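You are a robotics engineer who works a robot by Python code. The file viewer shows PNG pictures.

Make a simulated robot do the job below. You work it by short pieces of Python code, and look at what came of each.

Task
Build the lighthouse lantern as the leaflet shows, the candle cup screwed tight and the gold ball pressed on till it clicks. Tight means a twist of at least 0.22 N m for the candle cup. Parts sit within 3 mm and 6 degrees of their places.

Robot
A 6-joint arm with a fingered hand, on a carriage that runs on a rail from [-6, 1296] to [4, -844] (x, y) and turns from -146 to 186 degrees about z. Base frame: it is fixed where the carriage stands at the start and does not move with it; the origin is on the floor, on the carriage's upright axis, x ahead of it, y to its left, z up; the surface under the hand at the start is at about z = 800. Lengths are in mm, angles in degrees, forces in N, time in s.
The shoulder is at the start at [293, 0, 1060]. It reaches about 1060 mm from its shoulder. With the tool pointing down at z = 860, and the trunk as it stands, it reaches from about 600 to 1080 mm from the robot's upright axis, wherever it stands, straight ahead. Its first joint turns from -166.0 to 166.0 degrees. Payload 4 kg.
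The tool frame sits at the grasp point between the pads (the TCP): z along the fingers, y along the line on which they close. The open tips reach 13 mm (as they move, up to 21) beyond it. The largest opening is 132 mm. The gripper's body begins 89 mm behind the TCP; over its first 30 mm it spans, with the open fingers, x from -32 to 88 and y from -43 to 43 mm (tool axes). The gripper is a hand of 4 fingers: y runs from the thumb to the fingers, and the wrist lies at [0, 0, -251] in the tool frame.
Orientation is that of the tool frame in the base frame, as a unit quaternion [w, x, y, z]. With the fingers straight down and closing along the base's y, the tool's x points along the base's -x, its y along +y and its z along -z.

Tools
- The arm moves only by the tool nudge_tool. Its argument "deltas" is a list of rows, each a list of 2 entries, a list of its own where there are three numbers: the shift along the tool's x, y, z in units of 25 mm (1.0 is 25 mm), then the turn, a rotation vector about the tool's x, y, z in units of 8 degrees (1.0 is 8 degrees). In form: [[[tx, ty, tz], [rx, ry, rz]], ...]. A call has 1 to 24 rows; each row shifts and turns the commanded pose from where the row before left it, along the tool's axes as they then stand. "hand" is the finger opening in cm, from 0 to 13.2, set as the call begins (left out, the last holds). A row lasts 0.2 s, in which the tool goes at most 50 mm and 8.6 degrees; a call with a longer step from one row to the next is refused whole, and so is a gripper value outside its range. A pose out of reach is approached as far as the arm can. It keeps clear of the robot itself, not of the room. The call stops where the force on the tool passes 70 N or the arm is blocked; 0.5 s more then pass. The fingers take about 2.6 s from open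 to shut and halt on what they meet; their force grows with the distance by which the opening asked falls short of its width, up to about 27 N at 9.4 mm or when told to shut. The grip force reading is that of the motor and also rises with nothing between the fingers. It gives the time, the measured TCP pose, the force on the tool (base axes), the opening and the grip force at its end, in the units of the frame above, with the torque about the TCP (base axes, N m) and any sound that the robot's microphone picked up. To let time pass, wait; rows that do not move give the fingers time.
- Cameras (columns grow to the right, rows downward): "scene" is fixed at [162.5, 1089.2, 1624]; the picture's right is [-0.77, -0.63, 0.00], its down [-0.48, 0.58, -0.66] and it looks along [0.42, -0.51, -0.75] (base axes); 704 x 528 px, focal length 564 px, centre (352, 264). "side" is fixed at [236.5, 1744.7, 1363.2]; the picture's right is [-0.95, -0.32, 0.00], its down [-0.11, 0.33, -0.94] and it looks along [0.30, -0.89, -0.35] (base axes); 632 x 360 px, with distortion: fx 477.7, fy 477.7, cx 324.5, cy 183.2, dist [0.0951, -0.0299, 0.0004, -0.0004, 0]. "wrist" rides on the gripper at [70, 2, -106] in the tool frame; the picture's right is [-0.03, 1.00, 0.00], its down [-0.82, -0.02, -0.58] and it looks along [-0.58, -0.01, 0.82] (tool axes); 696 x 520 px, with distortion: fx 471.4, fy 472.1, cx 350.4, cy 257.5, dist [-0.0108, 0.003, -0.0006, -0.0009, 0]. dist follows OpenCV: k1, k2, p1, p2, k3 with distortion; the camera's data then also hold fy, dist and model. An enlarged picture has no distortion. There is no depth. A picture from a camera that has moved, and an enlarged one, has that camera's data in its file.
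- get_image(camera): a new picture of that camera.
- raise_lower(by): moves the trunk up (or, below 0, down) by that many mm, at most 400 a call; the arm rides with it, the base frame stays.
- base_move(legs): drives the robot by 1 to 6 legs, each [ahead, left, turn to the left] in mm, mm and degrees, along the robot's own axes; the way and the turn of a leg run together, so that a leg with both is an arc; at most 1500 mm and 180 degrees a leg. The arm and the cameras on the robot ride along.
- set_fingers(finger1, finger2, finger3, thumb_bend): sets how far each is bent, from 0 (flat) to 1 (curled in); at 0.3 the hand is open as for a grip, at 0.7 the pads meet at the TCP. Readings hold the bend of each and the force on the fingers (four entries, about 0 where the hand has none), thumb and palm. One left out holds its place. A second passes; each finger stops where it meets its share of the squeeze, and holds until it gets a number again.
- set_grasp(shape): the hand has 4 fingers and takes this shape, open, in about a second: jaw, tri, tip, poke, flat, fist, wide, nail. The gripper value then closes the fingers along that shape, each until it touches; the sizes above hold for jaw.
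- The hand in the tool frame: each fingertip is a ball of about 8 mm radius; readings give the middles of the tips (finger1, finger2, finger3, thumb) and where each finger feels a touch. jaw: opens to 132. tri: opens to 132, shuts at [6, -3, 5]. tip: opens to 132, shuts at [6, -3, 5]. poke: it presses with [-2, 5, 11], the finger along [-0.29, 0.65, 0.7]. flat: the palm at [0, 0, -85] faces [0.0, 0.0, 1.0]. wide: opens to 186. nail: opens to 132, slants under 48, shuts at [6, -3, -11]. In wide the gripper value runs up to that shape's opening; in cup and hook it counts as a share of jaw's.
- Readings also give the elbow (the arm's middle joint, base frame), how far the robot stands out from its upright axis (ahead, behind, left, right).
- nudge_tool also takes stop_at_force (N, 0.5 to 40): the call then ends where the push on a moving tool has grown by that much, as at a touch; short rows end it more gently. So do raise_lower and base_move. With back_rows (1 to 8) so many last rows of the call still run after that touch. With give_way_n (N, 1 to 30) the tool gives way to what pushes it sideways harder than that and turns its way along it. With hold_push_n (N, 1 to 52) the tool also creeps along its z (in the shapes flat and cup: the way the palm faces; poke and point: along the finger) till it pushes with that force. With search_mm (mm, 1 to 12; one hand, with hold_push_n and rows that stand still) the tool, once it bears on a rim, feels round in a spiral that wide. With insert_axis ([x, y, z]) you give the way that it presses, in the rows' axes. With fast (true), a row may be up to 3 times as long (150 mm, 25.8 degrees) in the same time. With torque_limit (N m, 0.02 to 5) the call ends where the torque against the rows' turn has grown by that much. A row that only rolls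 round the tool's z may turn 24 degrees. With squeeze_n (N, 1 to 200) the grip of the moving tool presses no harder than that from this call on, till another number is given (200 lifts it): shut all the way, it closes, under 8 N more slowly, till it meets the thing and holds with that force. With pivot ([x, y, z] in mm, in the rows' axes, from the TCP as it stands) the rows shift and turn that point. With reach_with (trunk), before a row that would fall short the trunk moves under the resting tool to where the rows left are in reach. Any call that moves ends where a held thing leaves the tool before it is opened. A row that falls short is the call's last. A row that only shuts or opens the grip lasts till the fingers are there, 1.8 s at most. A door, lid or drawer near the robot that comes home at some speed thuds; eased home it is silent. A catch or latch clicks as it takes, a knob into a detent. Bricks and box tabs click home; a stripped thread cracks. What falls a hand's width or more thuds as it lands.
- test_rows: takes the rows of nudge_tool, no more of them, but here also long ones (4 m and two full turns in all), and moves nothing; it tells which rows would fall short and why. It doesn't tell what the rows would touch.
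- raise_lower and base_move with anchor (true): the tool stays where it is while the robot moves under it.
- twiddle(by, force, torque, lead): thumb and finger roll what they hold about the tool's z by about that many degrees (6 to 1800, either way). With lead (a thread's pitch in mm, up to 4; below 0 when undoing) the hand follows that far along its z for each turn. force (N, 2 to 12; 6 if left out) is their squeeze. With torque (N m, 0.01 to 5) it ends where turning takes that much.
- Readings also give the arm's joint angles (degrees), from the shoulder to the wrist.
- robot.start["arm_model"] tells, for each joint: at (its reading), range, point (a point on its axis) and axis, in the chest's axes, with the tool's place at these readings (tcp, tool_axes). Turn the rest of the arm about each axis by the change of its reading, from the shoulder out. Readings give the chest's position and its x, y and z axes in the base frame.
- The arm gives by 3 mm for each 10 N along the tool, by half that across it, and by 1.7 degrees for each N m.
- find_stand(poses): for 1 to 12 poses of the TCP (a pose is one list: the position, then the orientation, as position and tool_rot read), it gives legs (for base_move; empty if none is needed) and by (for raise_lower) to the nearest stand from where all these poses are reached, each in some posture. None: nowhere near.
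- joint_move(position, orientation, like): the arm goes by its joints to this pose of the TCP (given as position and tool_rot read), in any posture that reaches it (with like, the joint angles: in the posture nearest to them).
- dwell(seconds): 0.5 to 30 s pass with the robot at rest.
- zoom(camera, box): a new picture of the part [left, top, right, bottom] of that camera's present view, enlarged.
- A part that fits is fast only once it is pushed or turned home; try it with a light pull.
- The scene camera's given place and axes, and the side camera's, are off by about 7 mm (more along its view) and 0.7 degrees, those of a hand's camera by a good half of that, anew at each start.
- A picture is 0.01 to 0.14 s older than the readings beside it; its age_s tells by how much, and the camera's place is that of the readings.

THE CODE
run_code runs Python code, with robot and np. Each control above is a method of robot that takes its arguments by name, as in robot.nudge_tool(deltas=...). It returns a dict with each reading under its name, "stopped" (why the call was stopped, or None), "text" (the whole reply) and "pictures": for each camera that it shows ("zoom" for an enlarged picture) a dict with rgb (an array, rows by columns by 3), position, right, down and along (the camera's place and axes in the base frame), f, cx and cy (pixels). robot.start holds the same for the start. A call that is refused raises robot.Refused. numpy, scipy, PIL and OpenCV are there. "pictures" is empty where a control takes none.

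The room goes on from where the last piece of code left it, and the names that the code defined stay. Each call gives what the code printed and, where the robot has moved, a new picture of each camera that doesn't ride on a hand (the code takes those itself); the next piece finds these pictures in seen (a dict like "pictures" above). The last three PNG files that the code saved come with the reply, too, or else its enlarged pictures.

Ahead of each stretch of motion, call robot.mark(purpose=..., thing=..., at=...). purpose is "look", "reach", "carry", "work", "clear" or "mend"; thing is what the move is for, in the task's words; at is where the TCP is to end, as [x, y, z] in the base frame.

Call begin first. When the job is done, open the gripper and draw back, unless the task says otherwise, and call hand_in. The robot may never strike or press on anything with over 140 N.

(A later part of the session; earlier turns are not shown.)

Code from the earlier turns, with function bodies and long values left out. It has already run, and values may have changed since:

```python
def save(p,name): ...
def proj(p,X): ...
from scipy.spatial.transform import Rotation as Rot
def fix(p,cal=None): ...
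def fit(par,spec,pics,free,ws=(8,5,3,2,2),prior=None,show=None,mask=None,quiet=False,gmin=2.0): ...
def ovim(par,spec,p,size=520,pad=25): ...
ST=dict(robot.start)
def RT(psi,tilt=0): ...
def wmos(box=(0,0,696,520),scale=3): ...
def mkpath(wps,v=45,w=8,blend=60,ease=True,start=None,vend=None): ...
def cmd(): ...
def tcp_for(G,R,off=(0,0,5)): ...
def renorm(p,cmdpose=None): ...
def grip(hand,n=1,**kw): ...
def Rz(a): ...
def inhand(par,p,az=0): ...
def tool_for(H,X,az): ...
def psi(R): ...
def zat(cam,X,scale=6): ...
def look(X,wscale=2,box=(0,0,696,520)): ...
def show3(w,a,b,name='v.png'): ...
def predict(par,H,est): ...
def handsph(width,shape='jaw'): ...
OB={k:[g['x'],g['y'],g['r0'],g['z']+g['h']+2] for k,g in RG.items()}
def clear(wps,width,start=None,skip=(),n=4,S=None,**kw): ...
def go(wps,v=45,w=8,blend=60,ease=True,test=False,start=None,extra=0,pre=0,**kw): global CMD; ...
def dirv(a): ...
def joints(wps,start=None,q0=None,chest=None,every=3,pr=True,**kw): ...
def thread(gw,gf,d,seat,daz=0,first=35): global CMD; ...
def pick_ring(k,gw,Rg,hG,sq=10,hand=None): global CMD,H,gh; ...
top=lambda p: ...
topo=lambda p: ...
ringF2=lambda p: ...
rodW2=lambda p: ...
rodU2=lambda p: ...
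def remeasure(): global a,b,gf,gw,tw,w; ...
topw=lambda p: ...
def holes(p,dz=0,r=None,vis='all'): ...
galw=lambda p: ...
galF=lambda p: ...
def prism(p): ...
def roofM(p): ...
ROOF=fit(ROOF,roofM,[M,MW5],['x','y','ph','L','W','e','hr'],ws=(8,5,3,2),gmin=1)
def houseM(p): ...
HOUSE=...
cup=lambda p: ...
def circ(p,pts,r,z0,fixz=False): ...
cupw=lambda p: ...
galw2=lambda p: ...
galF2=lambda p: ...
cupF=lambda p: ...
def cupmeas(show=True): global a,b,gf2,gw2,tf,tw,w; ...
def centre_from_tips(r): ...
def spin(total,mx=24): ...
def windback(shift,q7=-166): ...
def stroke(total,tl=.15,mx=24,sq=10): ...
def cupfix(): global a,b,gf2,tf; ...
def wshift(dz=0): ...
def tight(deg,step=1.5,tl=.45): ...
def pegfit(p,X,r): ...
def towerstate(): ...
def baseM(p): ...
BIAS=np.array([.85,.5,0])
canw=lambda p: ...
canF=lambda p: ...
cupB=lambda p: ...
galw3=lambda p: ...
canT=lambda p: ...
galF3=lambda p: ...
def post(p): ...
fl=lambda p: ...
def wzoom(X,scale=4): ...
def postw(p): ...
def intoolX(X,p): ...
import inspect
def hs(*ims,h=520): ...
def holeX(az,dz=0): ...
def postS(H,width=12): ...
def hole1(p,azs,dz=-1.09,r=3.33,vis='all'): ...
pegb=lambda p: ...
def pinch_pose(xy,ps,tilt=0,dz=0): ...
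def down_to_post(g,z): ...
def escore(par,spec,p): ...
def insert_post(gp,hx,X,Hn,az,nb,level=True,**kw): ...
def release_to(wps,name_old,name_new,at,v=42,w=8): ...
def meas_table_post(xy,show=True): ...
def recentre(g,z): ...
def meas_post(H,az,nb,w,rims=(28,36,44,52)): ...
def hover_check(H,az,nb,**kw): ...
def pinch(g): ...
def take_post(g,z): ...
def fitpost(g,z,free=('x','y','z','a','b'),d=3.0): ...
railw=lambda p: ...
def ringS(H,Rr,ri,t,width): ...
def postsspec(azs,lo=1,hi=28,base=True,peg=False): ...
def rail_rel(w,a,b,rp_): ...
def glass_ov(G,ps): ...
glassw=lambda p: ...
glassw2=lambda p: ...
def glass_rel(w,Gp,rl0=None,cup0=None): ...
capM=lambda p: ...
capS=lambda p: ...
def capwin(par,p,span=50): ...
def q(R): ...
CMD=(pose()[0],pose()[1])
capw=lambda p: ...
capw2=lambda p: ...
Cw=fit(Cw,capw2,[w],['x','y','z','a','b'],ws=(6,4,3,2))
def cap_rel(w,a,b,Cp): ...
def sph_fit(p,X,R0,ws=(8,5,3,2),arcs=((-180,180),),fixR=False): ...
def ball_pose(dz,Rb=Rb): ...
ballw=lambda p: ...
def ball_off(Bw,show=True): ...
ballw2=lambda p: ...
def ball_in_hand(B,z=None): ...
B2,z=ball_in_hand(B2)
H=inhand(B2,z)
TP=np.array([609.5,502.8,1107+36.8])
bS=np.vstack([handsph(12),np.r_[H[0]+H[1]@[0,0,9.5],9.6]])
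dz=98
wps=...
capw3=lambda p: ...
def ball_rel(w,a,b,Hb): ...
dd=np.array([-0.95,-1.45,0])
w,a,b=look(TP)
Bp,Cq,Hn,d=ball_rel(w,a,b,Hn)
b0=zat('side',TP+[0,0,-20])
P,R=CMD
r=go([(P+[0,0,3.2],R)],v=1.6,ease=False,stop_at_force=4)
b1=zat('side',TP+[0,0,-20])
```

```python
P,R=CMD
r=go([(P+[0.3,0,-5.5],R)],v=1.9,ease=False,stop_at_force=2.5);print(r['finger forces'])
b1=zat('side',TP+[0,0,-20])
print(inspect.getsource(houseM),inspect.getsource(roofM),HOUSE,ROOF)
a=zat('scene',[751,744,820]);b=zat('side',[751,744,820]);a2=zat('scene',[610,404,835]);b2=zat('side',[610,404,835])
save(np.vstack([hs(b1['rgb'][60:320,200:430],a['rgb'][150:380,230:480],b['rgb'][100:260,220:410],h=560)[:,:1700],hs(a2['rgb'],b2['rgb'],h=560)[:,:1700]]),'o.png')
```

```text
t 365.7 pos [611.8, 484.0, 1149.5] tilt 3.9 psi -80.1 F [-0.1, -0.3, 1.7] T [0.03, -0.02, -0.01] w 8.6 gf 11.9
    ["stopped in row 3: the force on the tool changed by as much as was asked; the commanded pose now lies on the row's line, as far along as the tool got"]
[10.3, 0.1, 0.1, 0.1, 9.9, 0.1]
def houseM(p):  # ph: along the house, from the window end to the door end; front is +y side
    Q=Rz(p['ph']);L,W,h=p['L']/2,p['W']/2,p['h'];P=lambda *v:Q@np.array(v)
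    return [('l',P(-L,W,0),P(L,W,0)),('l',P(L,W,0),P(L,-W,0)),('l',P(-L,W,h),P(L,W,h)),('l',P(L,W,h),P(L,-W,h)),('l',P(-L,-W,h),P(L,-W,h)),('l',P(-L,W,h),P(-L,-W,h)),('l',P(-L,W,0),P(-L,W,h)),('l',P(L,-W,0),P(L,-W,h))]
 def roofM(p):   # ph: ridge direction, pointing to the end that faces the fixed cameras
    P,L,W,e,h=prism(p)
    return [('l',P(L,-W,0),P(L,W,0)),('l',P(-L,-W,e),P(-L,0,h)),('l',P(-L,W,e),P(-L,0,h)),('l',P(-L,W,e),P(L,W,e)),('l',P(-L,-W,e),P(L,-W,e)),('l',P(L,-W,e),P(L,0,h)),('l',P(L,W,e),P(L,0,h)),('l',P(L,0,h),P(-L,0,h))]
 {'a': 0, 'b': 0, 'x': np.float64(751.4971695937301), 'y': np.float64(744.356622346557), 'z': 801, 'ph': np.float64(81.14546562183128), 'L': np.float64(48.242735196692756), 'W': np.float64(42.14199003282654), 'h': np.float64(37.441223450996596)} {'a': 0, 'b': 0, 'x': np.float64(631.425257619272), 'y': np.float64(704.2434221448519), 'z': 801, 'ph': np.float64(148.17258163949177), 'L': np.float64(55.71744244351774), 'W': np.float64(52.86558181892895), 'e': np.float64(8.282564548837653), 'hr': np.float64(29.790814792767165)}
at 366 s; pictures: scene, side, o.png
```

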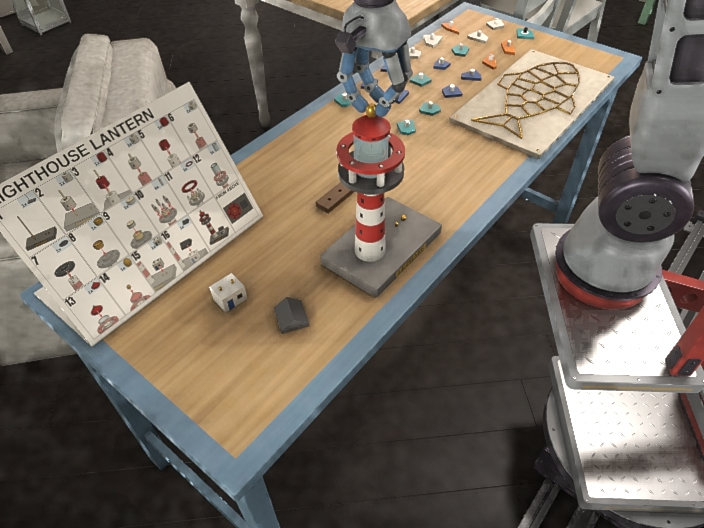

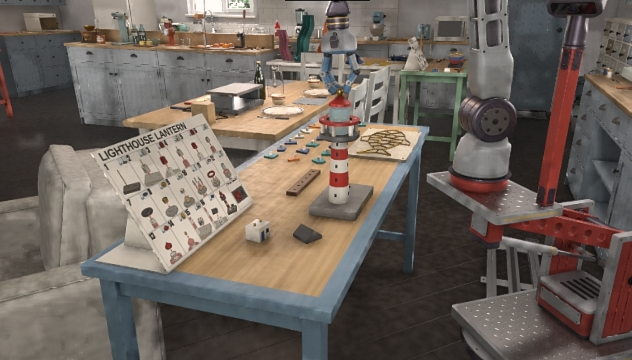

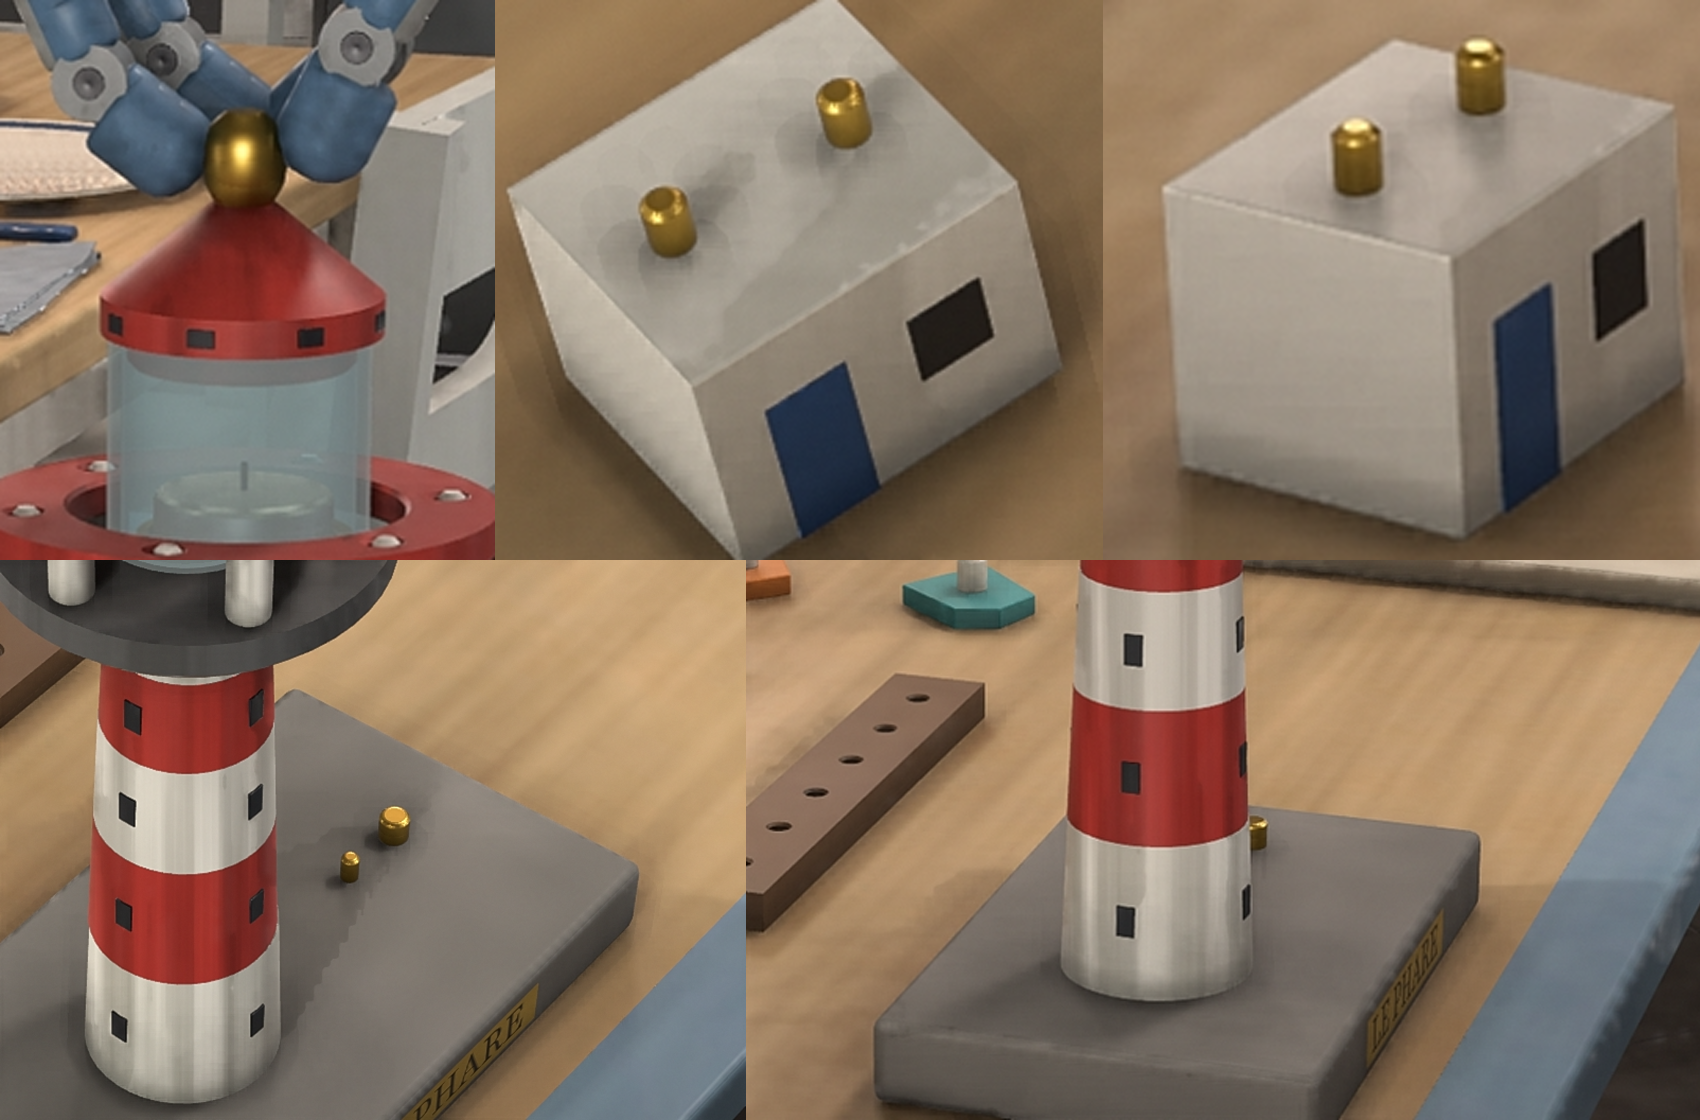

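```python
Hs=fit(HOUSE,houseM,[a,b],['x','y','ph'],ws=(5,3,2))
def RLean(ps,udeg,th): return Rot.from_rotvec(np.radians(th)*np.cross([0,0,1],-dirv(udeg))).as_matrix()@RT(ps)
Rh=RLean(Hs['ph']-90,Hs['ph'],6);HX=np.array([Hs['x'],Hs['y'],801.0])
def house_pose(dz):return tcp_for(HX+[0,0,22+dz],Rh),Rh
OB['ballT']=[609.5,502.8,9,1155,1130];P,R=CMD
wps=[(P+[0,0,36],R,16),(np.array([715,660,1170]),RT(-40)),house_pose(160),house_pose(48)]
clear(wps,40,n=5);joints(wps);print(go(wps+[house_pose(0)],test=True))
Hh=(Rh.T@(HX-house_pose(0)[0]),Rh.T@Rz(Hs['ph']));TH=np.array([610.4,403.8,829.7])
OB.pop('house',None);OB['W1']=[609.5,503.3,34,875];OB['W2']=[609.5,503.3,31,920];OB['W3']=[609.5,503.3,27.5,965];OB['W4']=[609.5,503.3,24.5,1016];OB['gal']=[609.5,503.3,56,1033,1008]
w2=[(house_pose(0)[0]+[0,0,70],Rh),tool_for(Hh,[765,470,935],86),tool_for(Hh,[680,385,915],90.5),tool_for(Hh,TH+[0,-4,60],90.5)+(25,),tool_for(Hh,TH,90.5)]
clear(w2,60,start=house_pose(0),n=8);joints(w2,start=house_pose(0),q0=joints(wps,pr=False))
save(hs(ovim(Hs,houseM,a),ovim(Hs,houseM,b)),'o.png')
```

```text
{'x': 751.35, 'y': 744.39, 'ph': 81.25} med 0.25 n [96, 92]
  clear ballT (8.0, [612.0, 484.0, 1155.0], [18.0, 28.0, 5.0])
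  clear capP (11.4, [612.0, 484.0, 1155.0], [18.0, 28.0, 5.0])
  clear house (12.7, [751.0, 744.0, 876.0], [-18.0, -28.0, 5.0])
  clear capC (12.9, [612.0, 484.0, 1155.0], [18.0, 28.0, 5.0])
  clear capT (23.2, [612.0, 484.0, 1155.0], [18.0, 28.0, 5.0])
 min [ -1.   3.   0.  75.   0.  48. -47.   0.] max [ 14.  46.   0. 103.   6.  81.  13.   0.] step [2. 2. 0. 3. 1. 3. 3.] end [ -1.  46.   0.  82.   6.  48. -47.]
16 rows: every row is in reach
  clear rail (0.9, [760.0, 493.0, 955.0], [75.0, 2.0, -112.0])
  clear q-32 (6.6, [753.0, 471.0, 956.0], [75.0, 2.0, -112.0])
  clear base2 (8.2, [610.0, 403.0, 857.0], [18.0, -38.0, 5.0])
  clear q28 (11.2, [762.0, 529.0, 948.0], [75.0, 2.0, -112.0])
  clear W1 (12.8, [610.0, 403.0, 857.0], [18.0, 48.0, -17.0])
  clear gal (13.2, [612.0, 400.0, 904.0], [0.0, 32.0, -97.0])
  clear table (14.5, [751.0, 744.0, 834.0], [18.0, -38.0, 5.0])
  clear W2 (15.5, [610.0, 403.0, 857.0], [18.0, 48.0, -17.0])
 min [ -1.  15.   0.  82.   6.  23. -95.   0.] max [ 30.  48.   0. 134.  15.  49. -47.   0.] step [2. 3. 0. 4. 2. 4. 3.] end [ 28.  22.   0. 134.  15.  23. -95.]
at 366 s; pictures: scene, side, o.png
```

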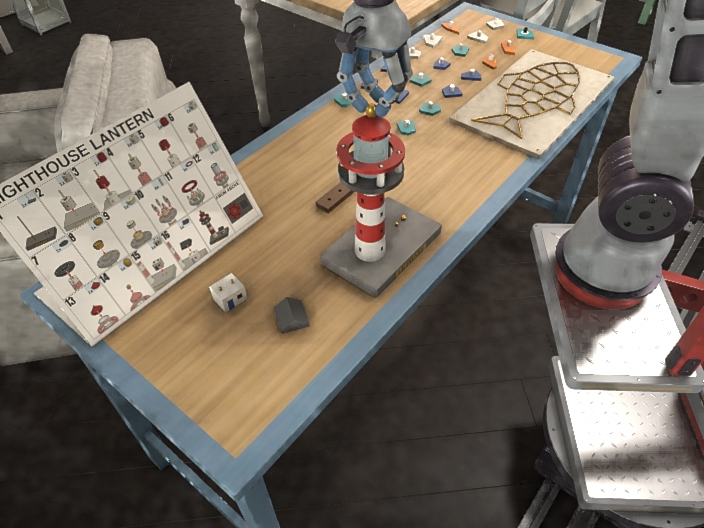

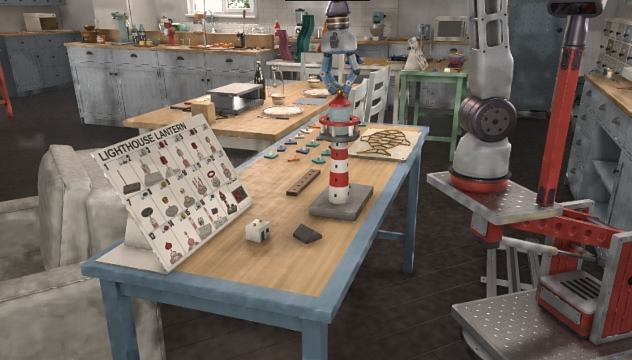

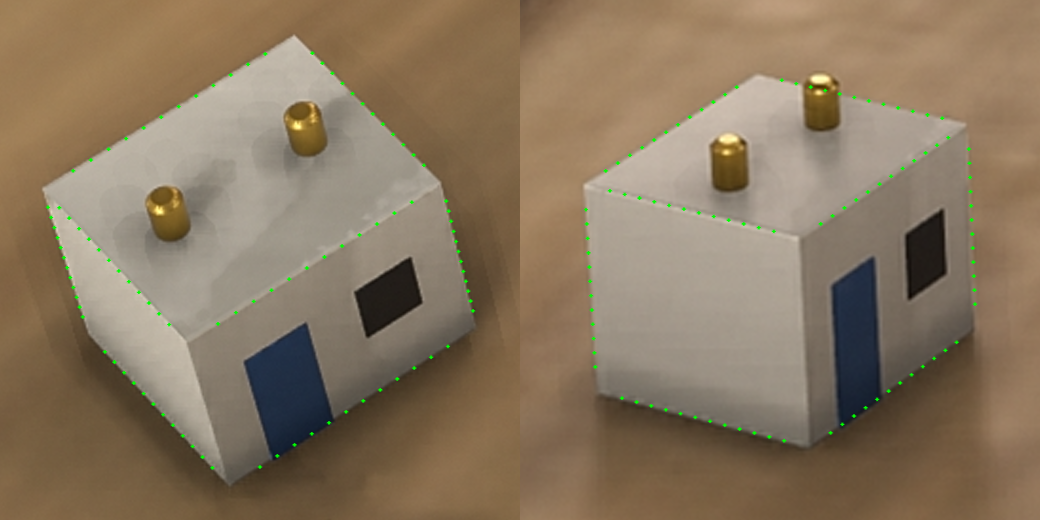

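```python
def armclear(wps,start=None):
    sh=np.array(ST['chest position']);best=(1e9,)
    for P,R in mkpath(wps,v=10,w=2,ease=False,start=start or cmd()):
        W_=P-251*R[:,2];v=W_-sh;D=np.linalg.norm(v);e=v/D;n=np.array([0,0,1.])-e*e[2];n/=np.linalg.norm(n);x=(426**2-378**2+D*D)/(2*D);E=sh+e*x+n*np.sqrt(max(0,426**2-x*x))
        c=np.vstack([W_+(E-W_)*s for s in np.linspace(0.15,1,20)])
        for (x,y,r_,zt) in[(609.5,503.3,56,1072),(609.5,503.3,30,1118),(609.5,503.3,9,1156)]:
            dr=np.hypot(c[:,0]-x,c[:,1]-y)-r_;dz=c[:,2]-zt;d=np.where((dr>0)&(dz>0),np.hypot(dr,dz),np.maximum(dr,dz)).min()-60
            if d<best[0]:best=(round(d,1),P.round().tolist())
    print('  forearm',best)
armclear(wps)
robot.mark(purpose='clear',thing='gold ball',at=np.round(wps[0][0]).tolist());grip(3.4)
robot.mark(purpose='reach',thing='house',at=house_pose(0)[0].round().tolist())
r=go(wps,v=42,w=8.3,hand=6.8)
w,a,b=look(HX+[0,0,20]);show3(w,zat('scene',TP+[0,0,-30]),zat('side',TP+[0,0,-30]))
def houseW(p):
    Q=Rz(p['ph']);L,W,h=p['L']/2,p['W']/2,p['h'];P=lambda *v:Q@np.array(v)
    return [('l',P(-L,W,0),P(L,W,0)),('l',P(-L,W,h),P(L,W,h)),('l',P(-L,-W,h),P(L,-W,h)),('l',P(L,W,h),P(L,-W,h)),('l',P(-L,W,h),P(-L,-W,h)),('l',P(-L,W,0),P(-L,W,h)),('l',P(L,W,0),P(L,W,h))]
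Hw=fit(Hs,houseW,[w],['x','y'],ws=(24,16,10));Hw=fit(Hw,houseW,[w],['x','y','z','ph'],ws=(8,5,3,2));print(intoolX([Hw['x'],Hw['y'],Hw['z']+22],w));save(ovim(Hw,houseW,w,size=800),'o.png')
```

```text
forearm (np.float64(64.7), [751.0, 744.0, 876.0])
t 367.4 pos [611.8, 484.0, 1149.2] tilt 3.9 psi -80.1 F [-0.1, 0.1, 0.1] T [0.02, 0.01, 0.0] w 33.0 gf 0.1
    ['mean force: [0.06, 0.09, 0.5]']
    [0.0, 0.0, 0.0, 0.1, 0.0, 0.0] [[18.1, 25.6, 4.5], [-17.1, 25.0, 5.3], [-17.3, -24.6, 5.3], [18.1, -25.4, 5.5]]
t 370.9 pos [748.3, 743.0, 875.4] tilt 5.9 psi -9.0 F [0.2, -0.6, 0.6] T [-0.01, -0.01, 0.02] w 67.9 gf 0.1
   err [-2.97 -0.87 -0.57] [-0.14  0.02 -0.21] 15 rows
{'x': 751.67, 'y': 744.49} med 0.47 n [84]
{'x': 751.92, 'y': 744.47, 'z': 800.44, 'ph': 81.14} med 0.16 n [81]
[-1.82 -3.72 52.82]
at 371 s; pictures: scene, side, v.png, o.png
```

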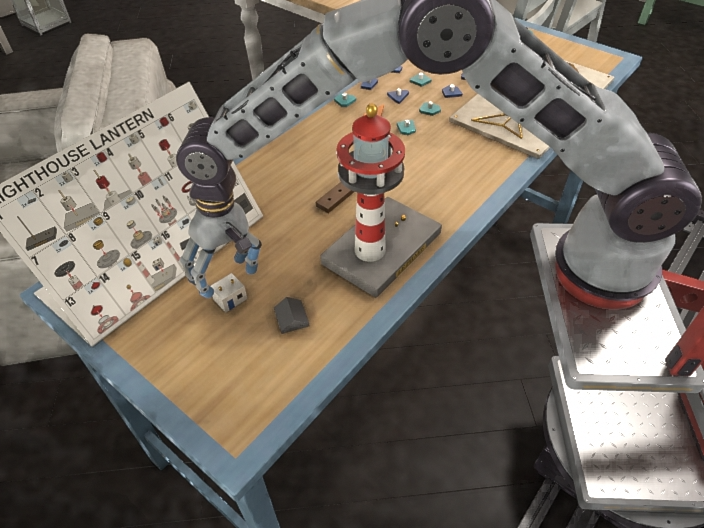

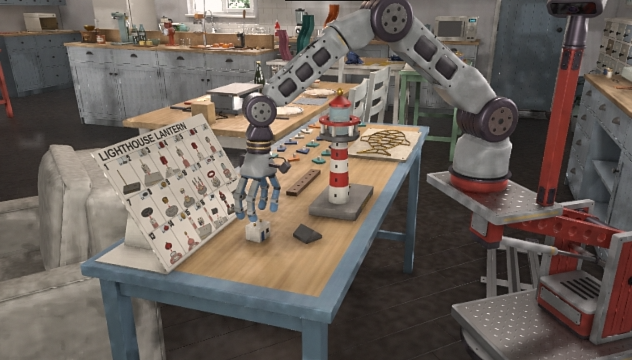

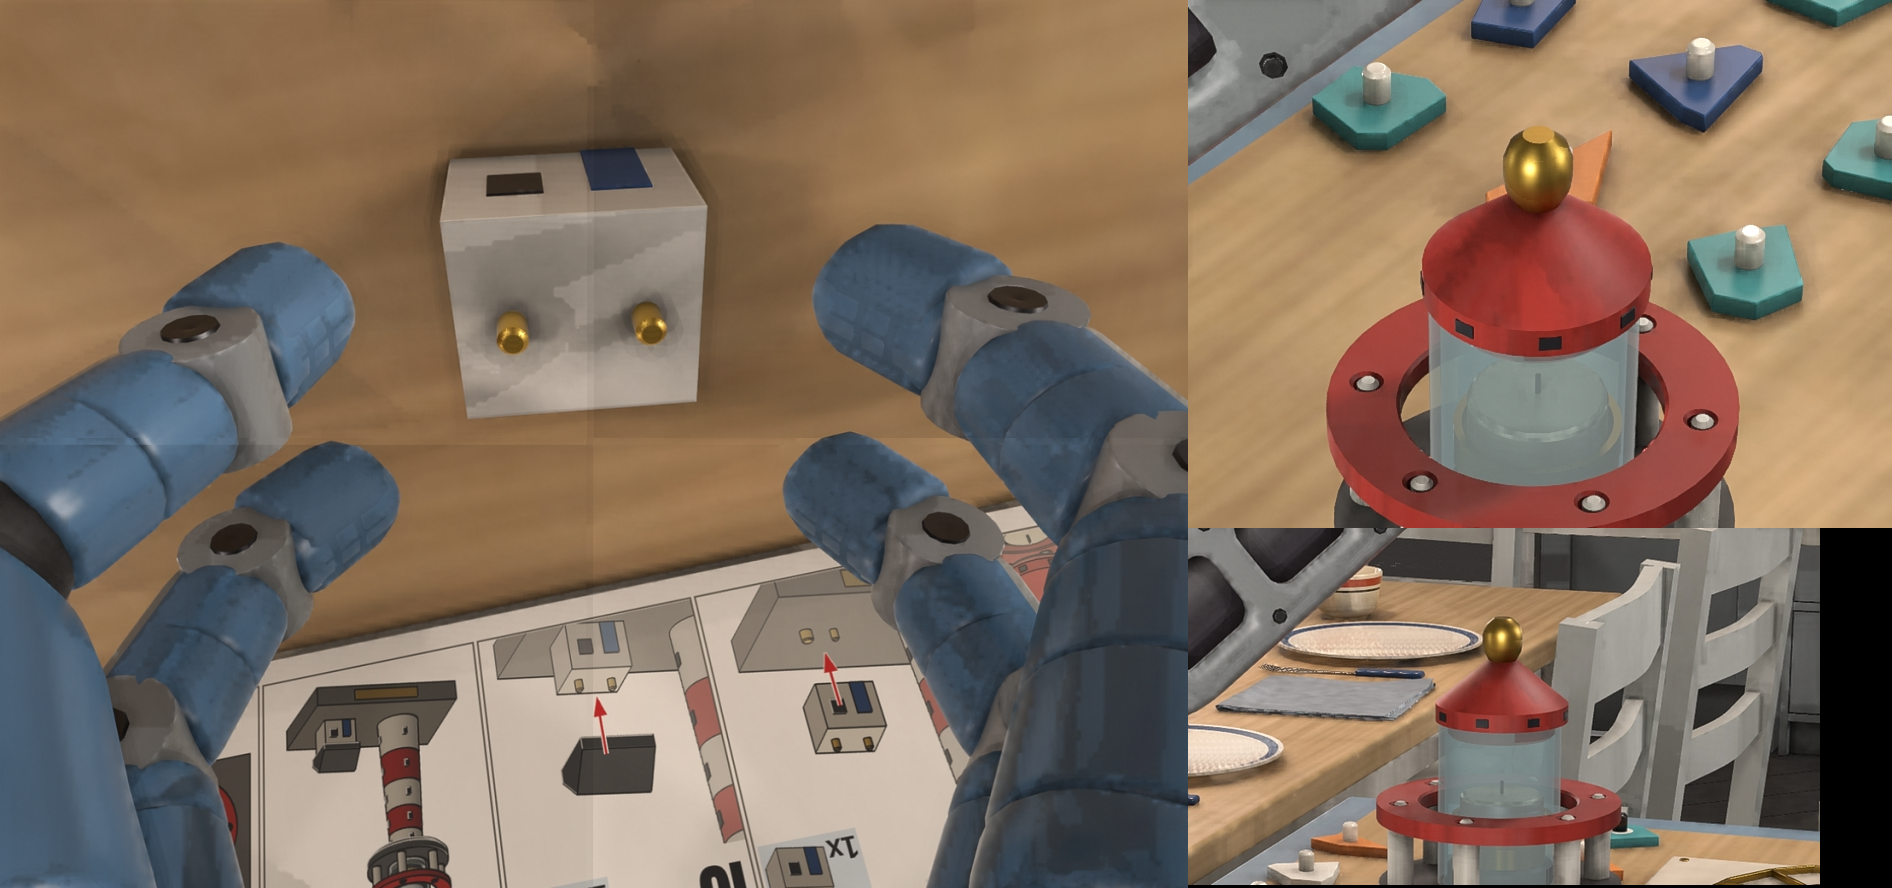

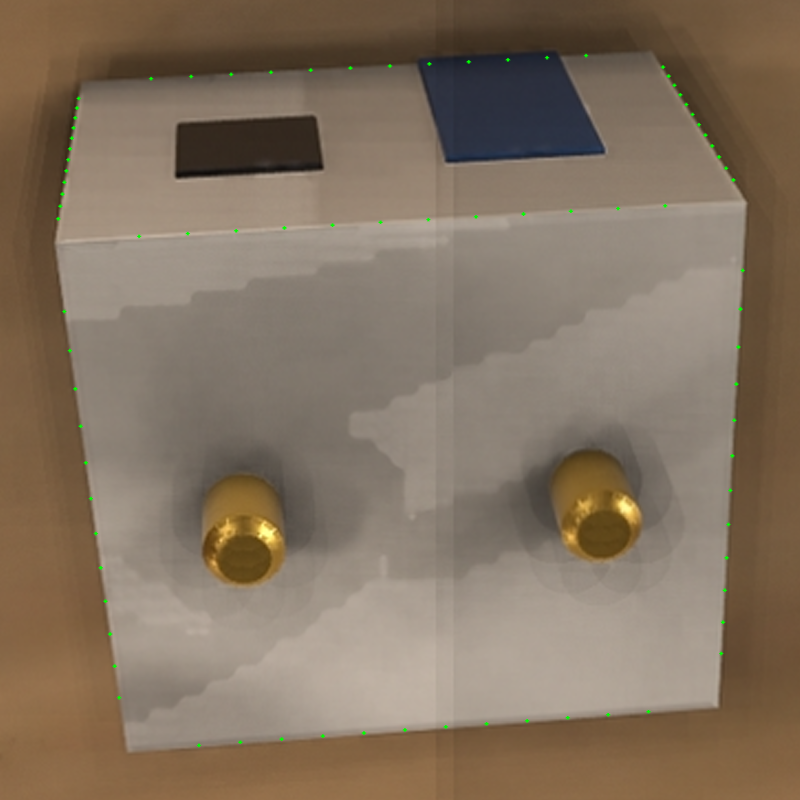

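```python
P,R=CMD;d=intoolX([Hw['x'],Hw['y'],Hw['z']+22],w)+BIAS-[0,0,5];dw=w['est'][1]@d
r=go([(P+[dw[0],dw[1],dw[2]*.4],R,10),(P+dw,R)],v=13)
w=renorm(wmos((0,0,696,520),scale=2),CMD);w['wk']=1.5
Hw=fit(Hw,houseW,[w],['x','y'],ws=(24,16,10));Hw=fit(Hw,houseW,[w],['x','y','z','ph'],ws=(8,5,3,2));c=intoolX([Hw['x'],Hw['y'],Hw['z']+22],w)+BIAS;print(c)
if abs(c[0])<1.6 and abs(c[1])<3:
    r=grip(0,squeeze_n=10)
    if sum(r['finger forces'])<26:r=grip(0,squeeze_n=10)
    print(r.get('touch'))
w,a,b=look(HX+[0,0,20]);show3(w,a,b)
Hw=fit(Hw,houseW,[w],['x','y'],ws=(24,16,10));Hw=fit(Hw,houseW,[w],['x','y','z','ph','a','b'],ws=(8,5,3,2));print(intoolX([Hw['x'],Hw['y'],Hw['z']+22],w));save(ovim(Hw,houseW,w,size=800),'o.png')
```

```text
t 372.5 pos [751.9, 745.4, 827.3] tilt 5.9 psi -9.0 F [-1.0, -0.2, -0.1] T [0.01, 0.0, -0.02] w 67.9 gf 0.1
   err [-0.57 -0.01 -0.77] [-0.14  0.02 -0.21] 6 rows
{'x': 752.37, 'y': 743.86} med 0.64 n [84]
{'x': 752.22, 'y': 743.86, 'z': 801.03, 'ph': 81.09} med 0.26 n [80]
[ 0.55 -1.62  3.9 ]
t 373.8 pos [751.9, 745.4, 827.6] tilt 5.9 psi -9.0 F [0.3, 0.1, 0.4] T [0.01, 0.05, -0.01] w 43.7 gf 10.3
    ['mean force: [-0.16, 0.0, -0.04]']
    [3.5, 3.8, 3.7, 0.0, 3.6, 0.0] [[17.7, 30.2, 4.8], [-18.6, 30.9, 5.0], [-18.4, -29.8, 5.5], [17.7, -29.8, 5.6]]
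t 374.2 pos [751.9, 745.4, 827.4] tilt 6.0 psi -9.0 F [0.4, 0.9, -0.2] T [0.0, 0.0, 0.02] w 42.5 gf 10.8
    ['mean force: [0.07, 0.15, -0.27]']
    [8.7, 8.8, 8.3, 0.0, 9.1, 0.0] [[18.1, 30.1, 5.8], [-18.3, 30.5, 5.1], [-18.1, -29.1, 4.9], [17.4, -28.9, 4.6]]
[[17.6, 23.9, 5.1], [-18.8, 24.0, 5.0], [-17.7, -24.4, 6.3], [18.3, -24.5, 6.2]]
{'x': 752.66, 'y': 745.95} med 1.0 n [84]
{'x': 752.86, 'y': 746.32, 'z': 801.5, 'ph': 80.5, 'a': 0.86, 'b': -0.71} med 0.21 n [78]
[-0.54  0.39  3.8 ]
at 374 s; pictures: scene, side, v.png, o.png
```

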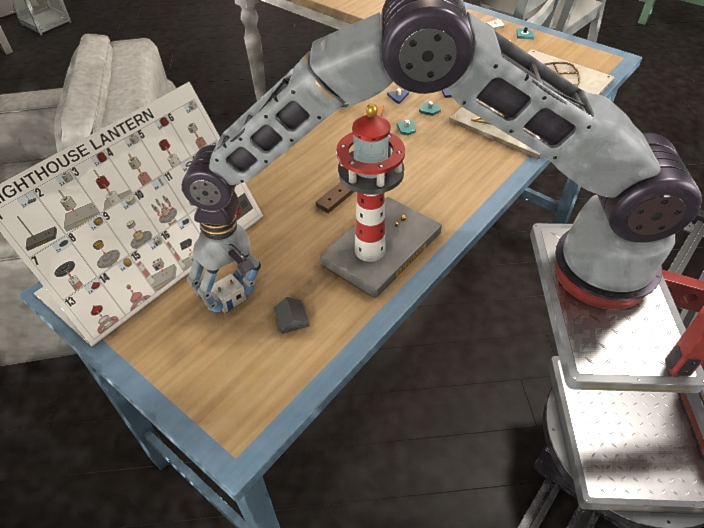

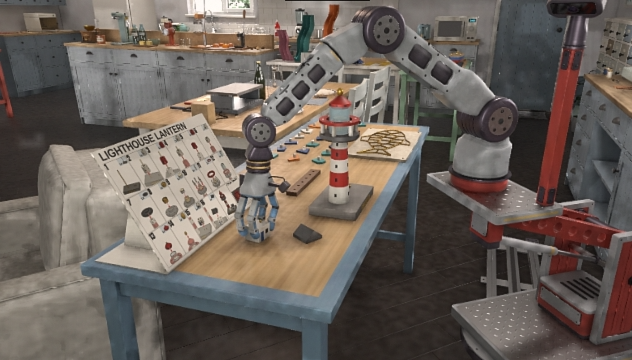

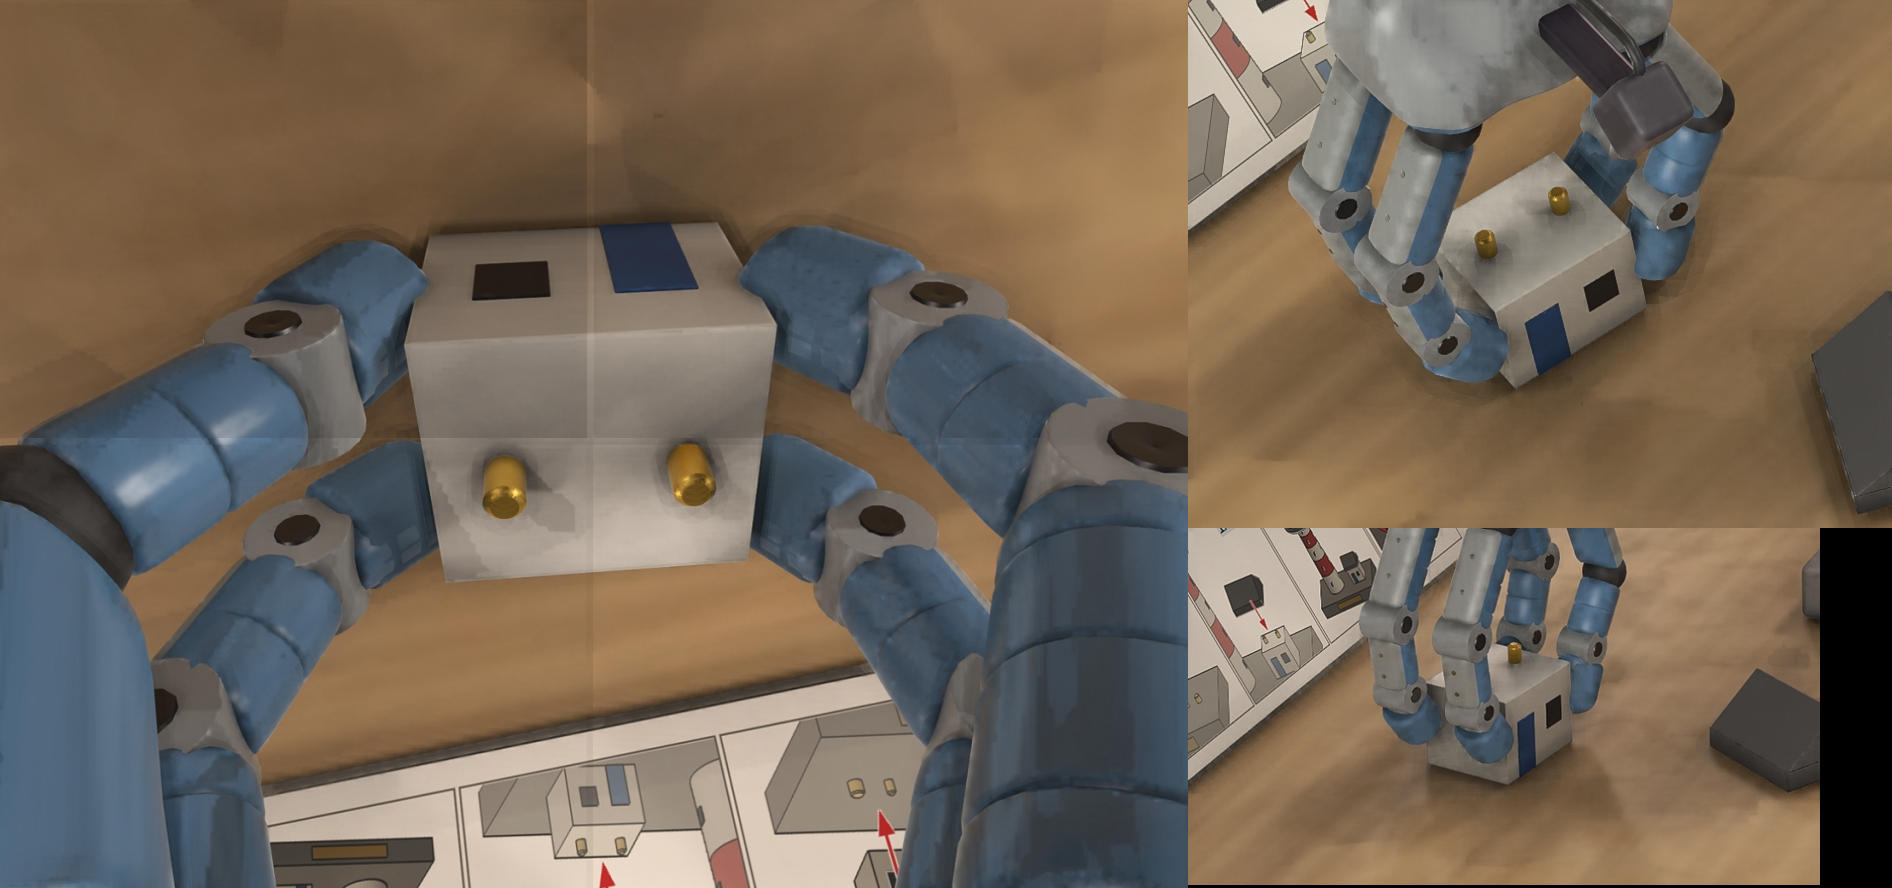

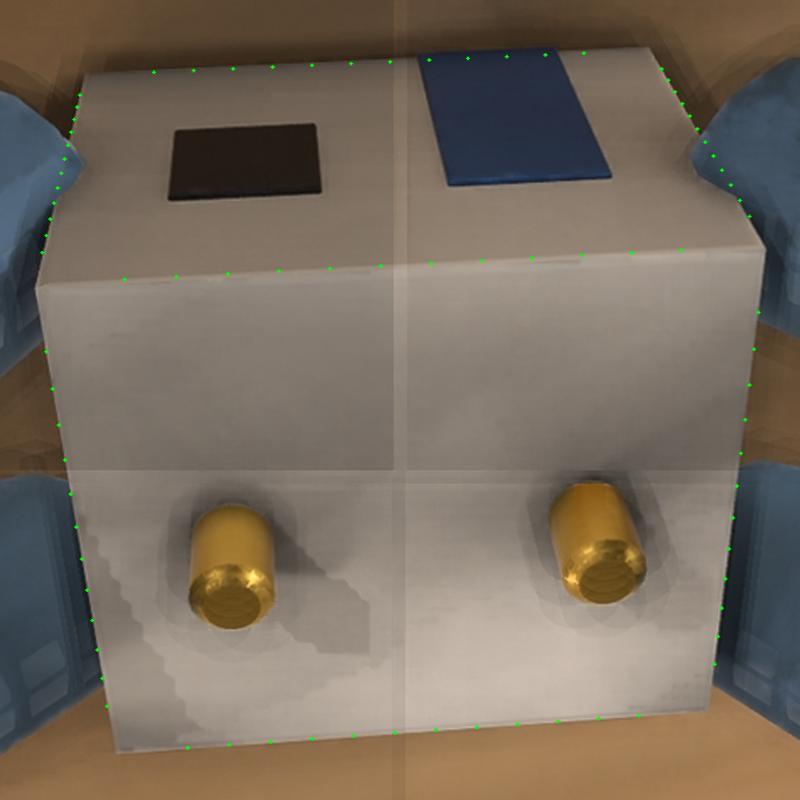

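```python
H=inhand(dict(Hw,a=Hw['a']*.6,b=Hw['b']*.4),w,Hw['ph'])
def boxS(H,L,W,h,width):
    return np.vstack([handsph(width),[np.r_[H[0]+H[1]@[x,y,z_],2] for x in(-L/2+2,0,L/2-2) for y in(-W/2+2,0,W/2-2) for z_ in(2,h-2)]])
OB['pegS']=[610.3,415.7,3,837];OB['pegL']=[610.5,391.9,5,837]
wps=[(CMD[0]+[0,0,75],CMD[1]),tool_for(H,[800,560,880],84)+(90,),tool_for(H,[790,395,872],90.5)+(90,),tool_for(H,[646,399,851],90.5)]
clear(wps,44,S=boxS(H,48,42,37,44),n=7);joints(wps);armclear(wps);print(go(wps,test=True))
```

```text
clear table (7.0, [752.0, 745.0, 834.0], [19.0, -23.0, 22.0])
  clear gal (17.9, [646.0, 398.0, 877.0], [22.0, 32.0, -130.0])
  clear pegL (18.6, [646.0, 398.0, 877.0], [18.0, -2.0, 24.0])
  clear pegS (19.5, [646.0, 398.0, 877.0], [18.0, 20.0, 26.0])
  clear base2 (21.0, [646.0, 398.0, 877.0], [-0.0, -24.0, 22.0])
  clear base1 (25.9, [646.0, 398.0, 877.0], [18.0, 20.0, 26.0])
  clear W2 (27.7, [646.0, 398.0, 877.0], [18.0, 40.0, -17.0])
 min [ -1.  23.   0.  82.   6.  29. -92.   0.] max [ 30.  48.   0. 128.  11.  49. -47.   0.] step [2. 2. 0. 4. 1. 2. 3.] end [ 29.  23.   0. 128.  11.  29. -92.]
  forearm (np.float64(40.2), [787.0, 604.0, 905.0])
14 rows: every row is in reach
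at 374 s; pictures: scene, side
```

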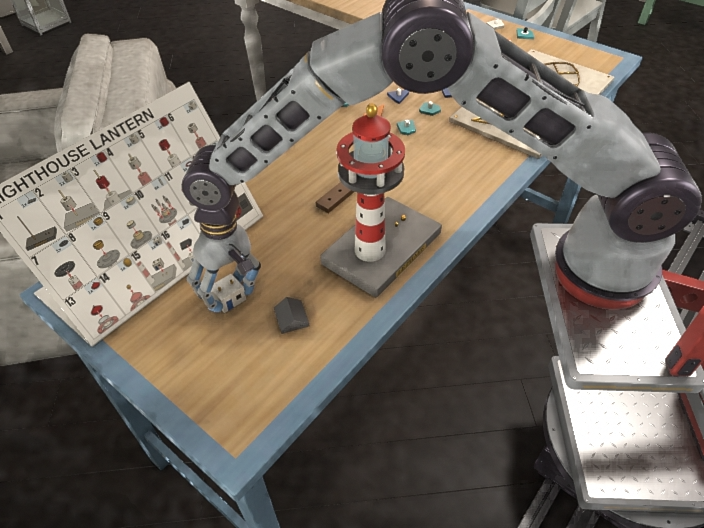

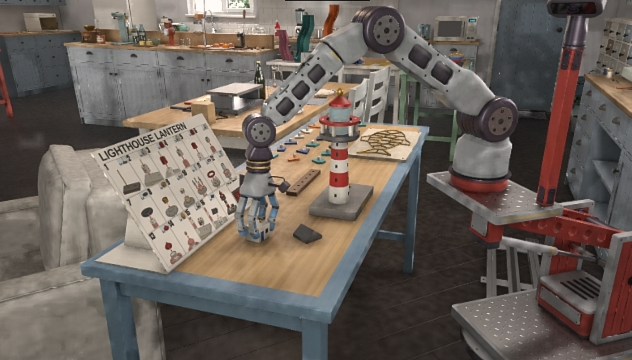

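```python
wps=[(CMD[0]+[0,0,90],CMD[1]),tool_for(H,[806,580,925],84)+(90,),tool_for(H,[795,390,890],90.5)+(90,),tool_for(H,[646,399,851],90.5)]
clear(wps,44,S=boxS(H,48,42,37,44),n=4);armclear(wps)
robot.mark(purpose='carry',thing='house',at=tool_for(H,TH,90.5)[0].round().tolist())
r=go(wps,v=36);print(r['finger forces'])
w,a,b=look(TH+[10,0,25]);show3(w,a,b)
save(hs(zat('side',[620,420,1030],4)['rgb'],zat('scene',[620,420,1030],4)['rgb'],h=560),'o.png')
```

```text
clear table (7.0, [752.0, 745.0, 834.0], [19.0, -23.0, 22.0])
  clear gal (17.9, [646.0, 398.0, 877.0], [22.0, 32.0, -130.0])
  clear pegL (18.6, [646.0, 398.0, 877.0], [18.0, -2.0, 24.0])
  clear pegS (19.5, [646.0, 398.0, 877.0], [18.0, 20.0, 26.0])
  forearm (np.float64(51.9), [752.0, 745.0, 838.0])
t 378.4 pos [644.9, 397.5, 877.8] tilt 5.5 psi 1.1 F [0.4, -0.3, -0.5] T [0.05, 0.01, -0.01] w 42.5 gf 10.2
   err [-0.66 -0.95  1.06] [ 0.07 -0.04  0.11] 18 rows
[8.4, 8.7, 8.2, 0.0, 8.9, 0.0]
at 378 s; pictures: scene, side, v.png, o.png
```

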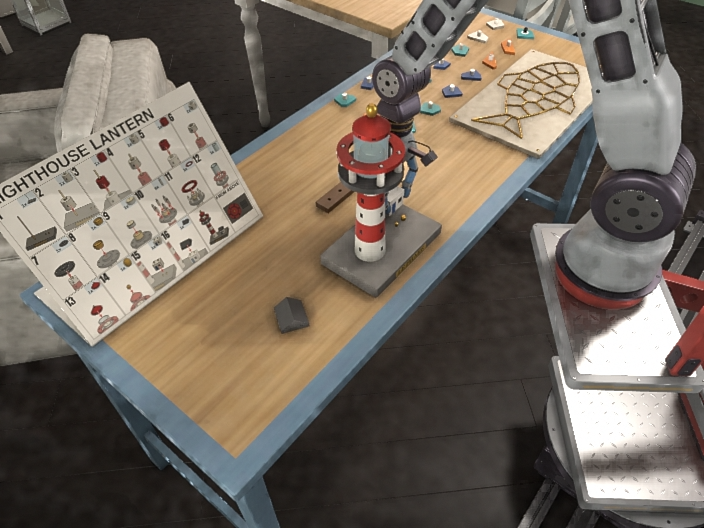

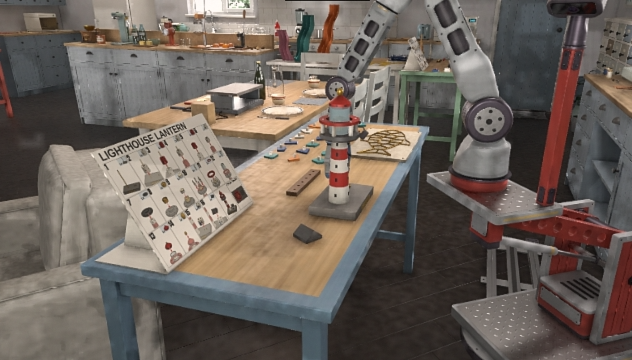

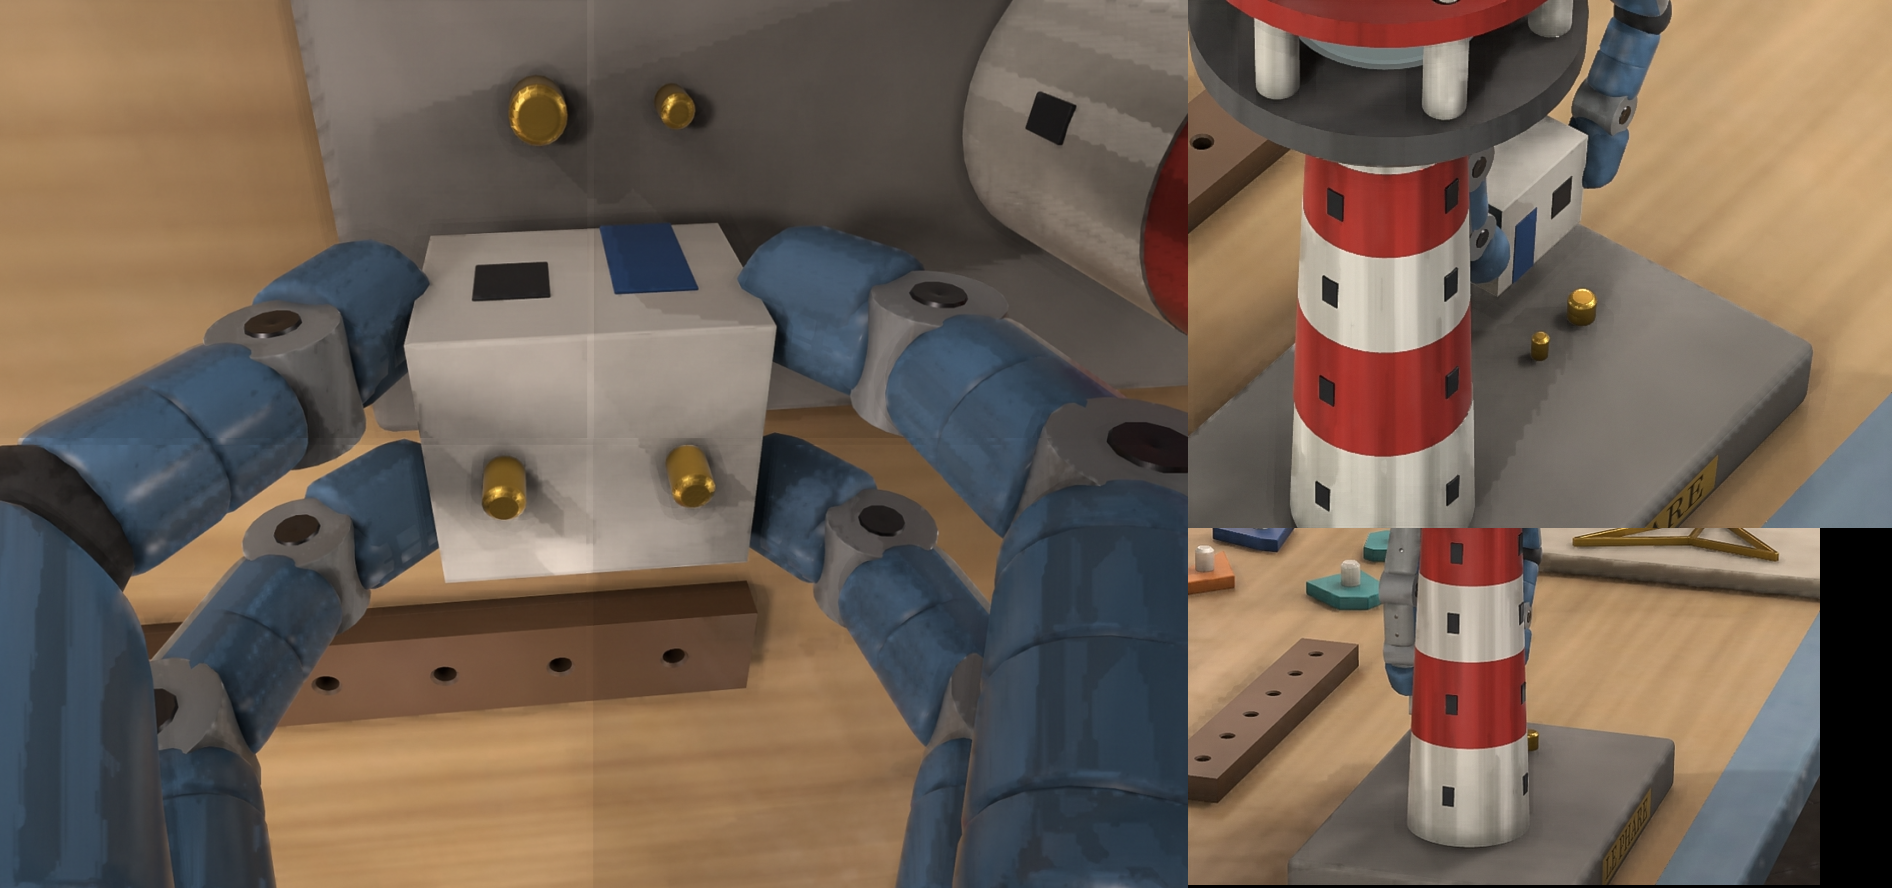

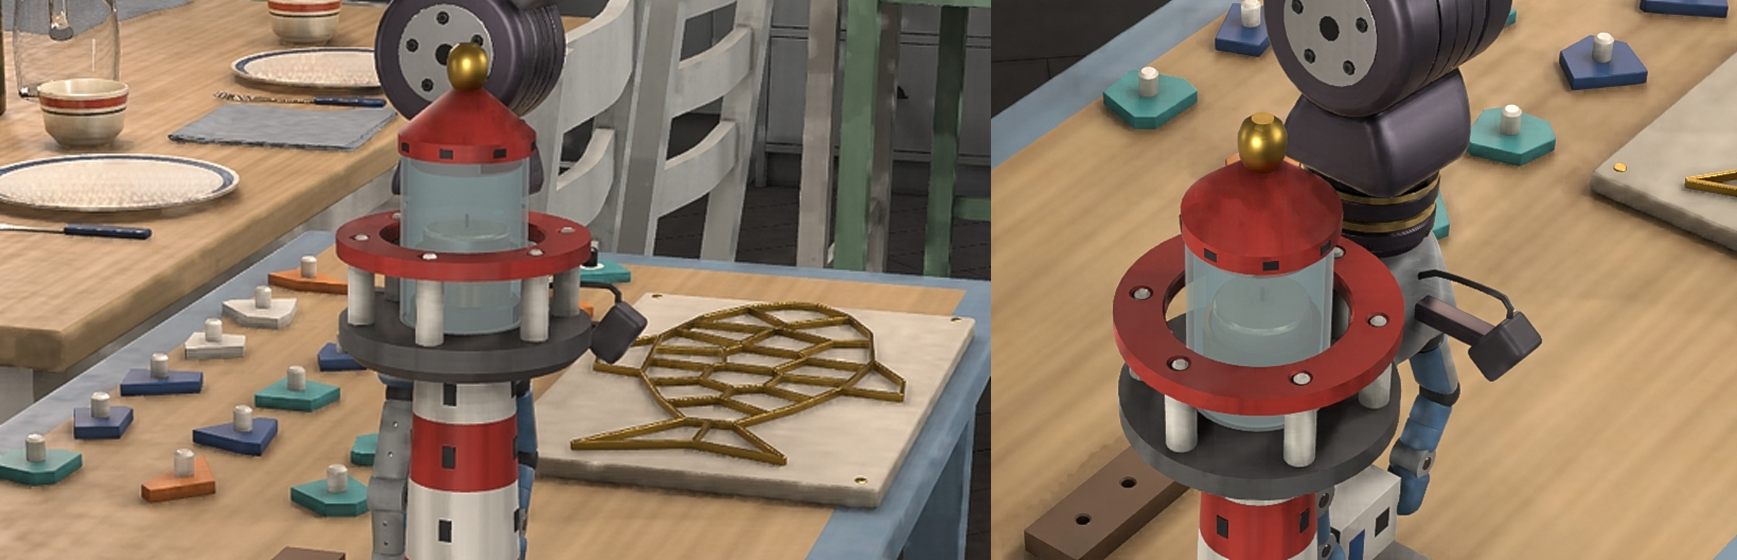

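```python
Hp=predict(dict(Hw,ph=90.5),H,w['est']);Hp=fit(Hp,houseW,[w],['x','y','z','ph','a','b'],ws=(8,5,3,2));Hn=inhand(Hp,w,Hp['ph'])
def pegs2(p):
    o=[]
    for s,r_ in((1,p['rs']),(-1,p['rl'])):
        x,y=s*p['d']/2*dirv(p['ph'])[:2];o+=[('c',0,r_,(-60,60),x,y),('c',p['h']-1,r_,(80,280),x,y)]
    return o
PG=fit(dict(x=610.4,y=403.8,z=829.7,ph=90.5,d=24,rs=3,rl=5,h=7),pegs2,[w],['x','y'],ws=(24,16,10));PG=fit(PG,pegs2,[w],['x','y','ph','d','rs','rl','h'],ws=(6,4,3,2))
foot=lambda p:[('c',0,p['R'],(-70,70)),('s',0,p['R'],45,p['R']-p['dr'])]
FT=fit(dict(x=609.5,y=503.3,z=829.7,R=35,dr=3),lambda p:foot(p),[w],['x','y','R'],ws=(24,16,10,6,4,3,2),prior={'R':2})
save(hs(ovim(PG,pegs2,w,size=640),ovim(FT,foot,w,size=640),ovim(Hp,houseW,w,size=640),h=640),'o.png')
print('pegs-house',np.array([PG[k]-Hp[k] for k in('x','y','z','ph')]))
```

```text
{'x': 646.12, 'y': 398.89, 'z': 851.17, 'ph': 90.63, 'a': 0.67, 'b': -0.45} med 0.2 n [75]
{'x': 610.18, 'y': 405.93} med 1.3 n [30]
{'x': 609.6, 'y': 405.58, 'ph': 90.2, 'd': 23.76, 'rs': 2.89, 'rl': 4.79, 'h': 9.32} med 0.18 n [29]
{'x': 609.15, 'y': 504.52, 'R': 31.5} med 0.68 n [17]
pegs-house [-36.52   6.69 -21.47  -0.43]
at 378 s; pictures: o.png
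```

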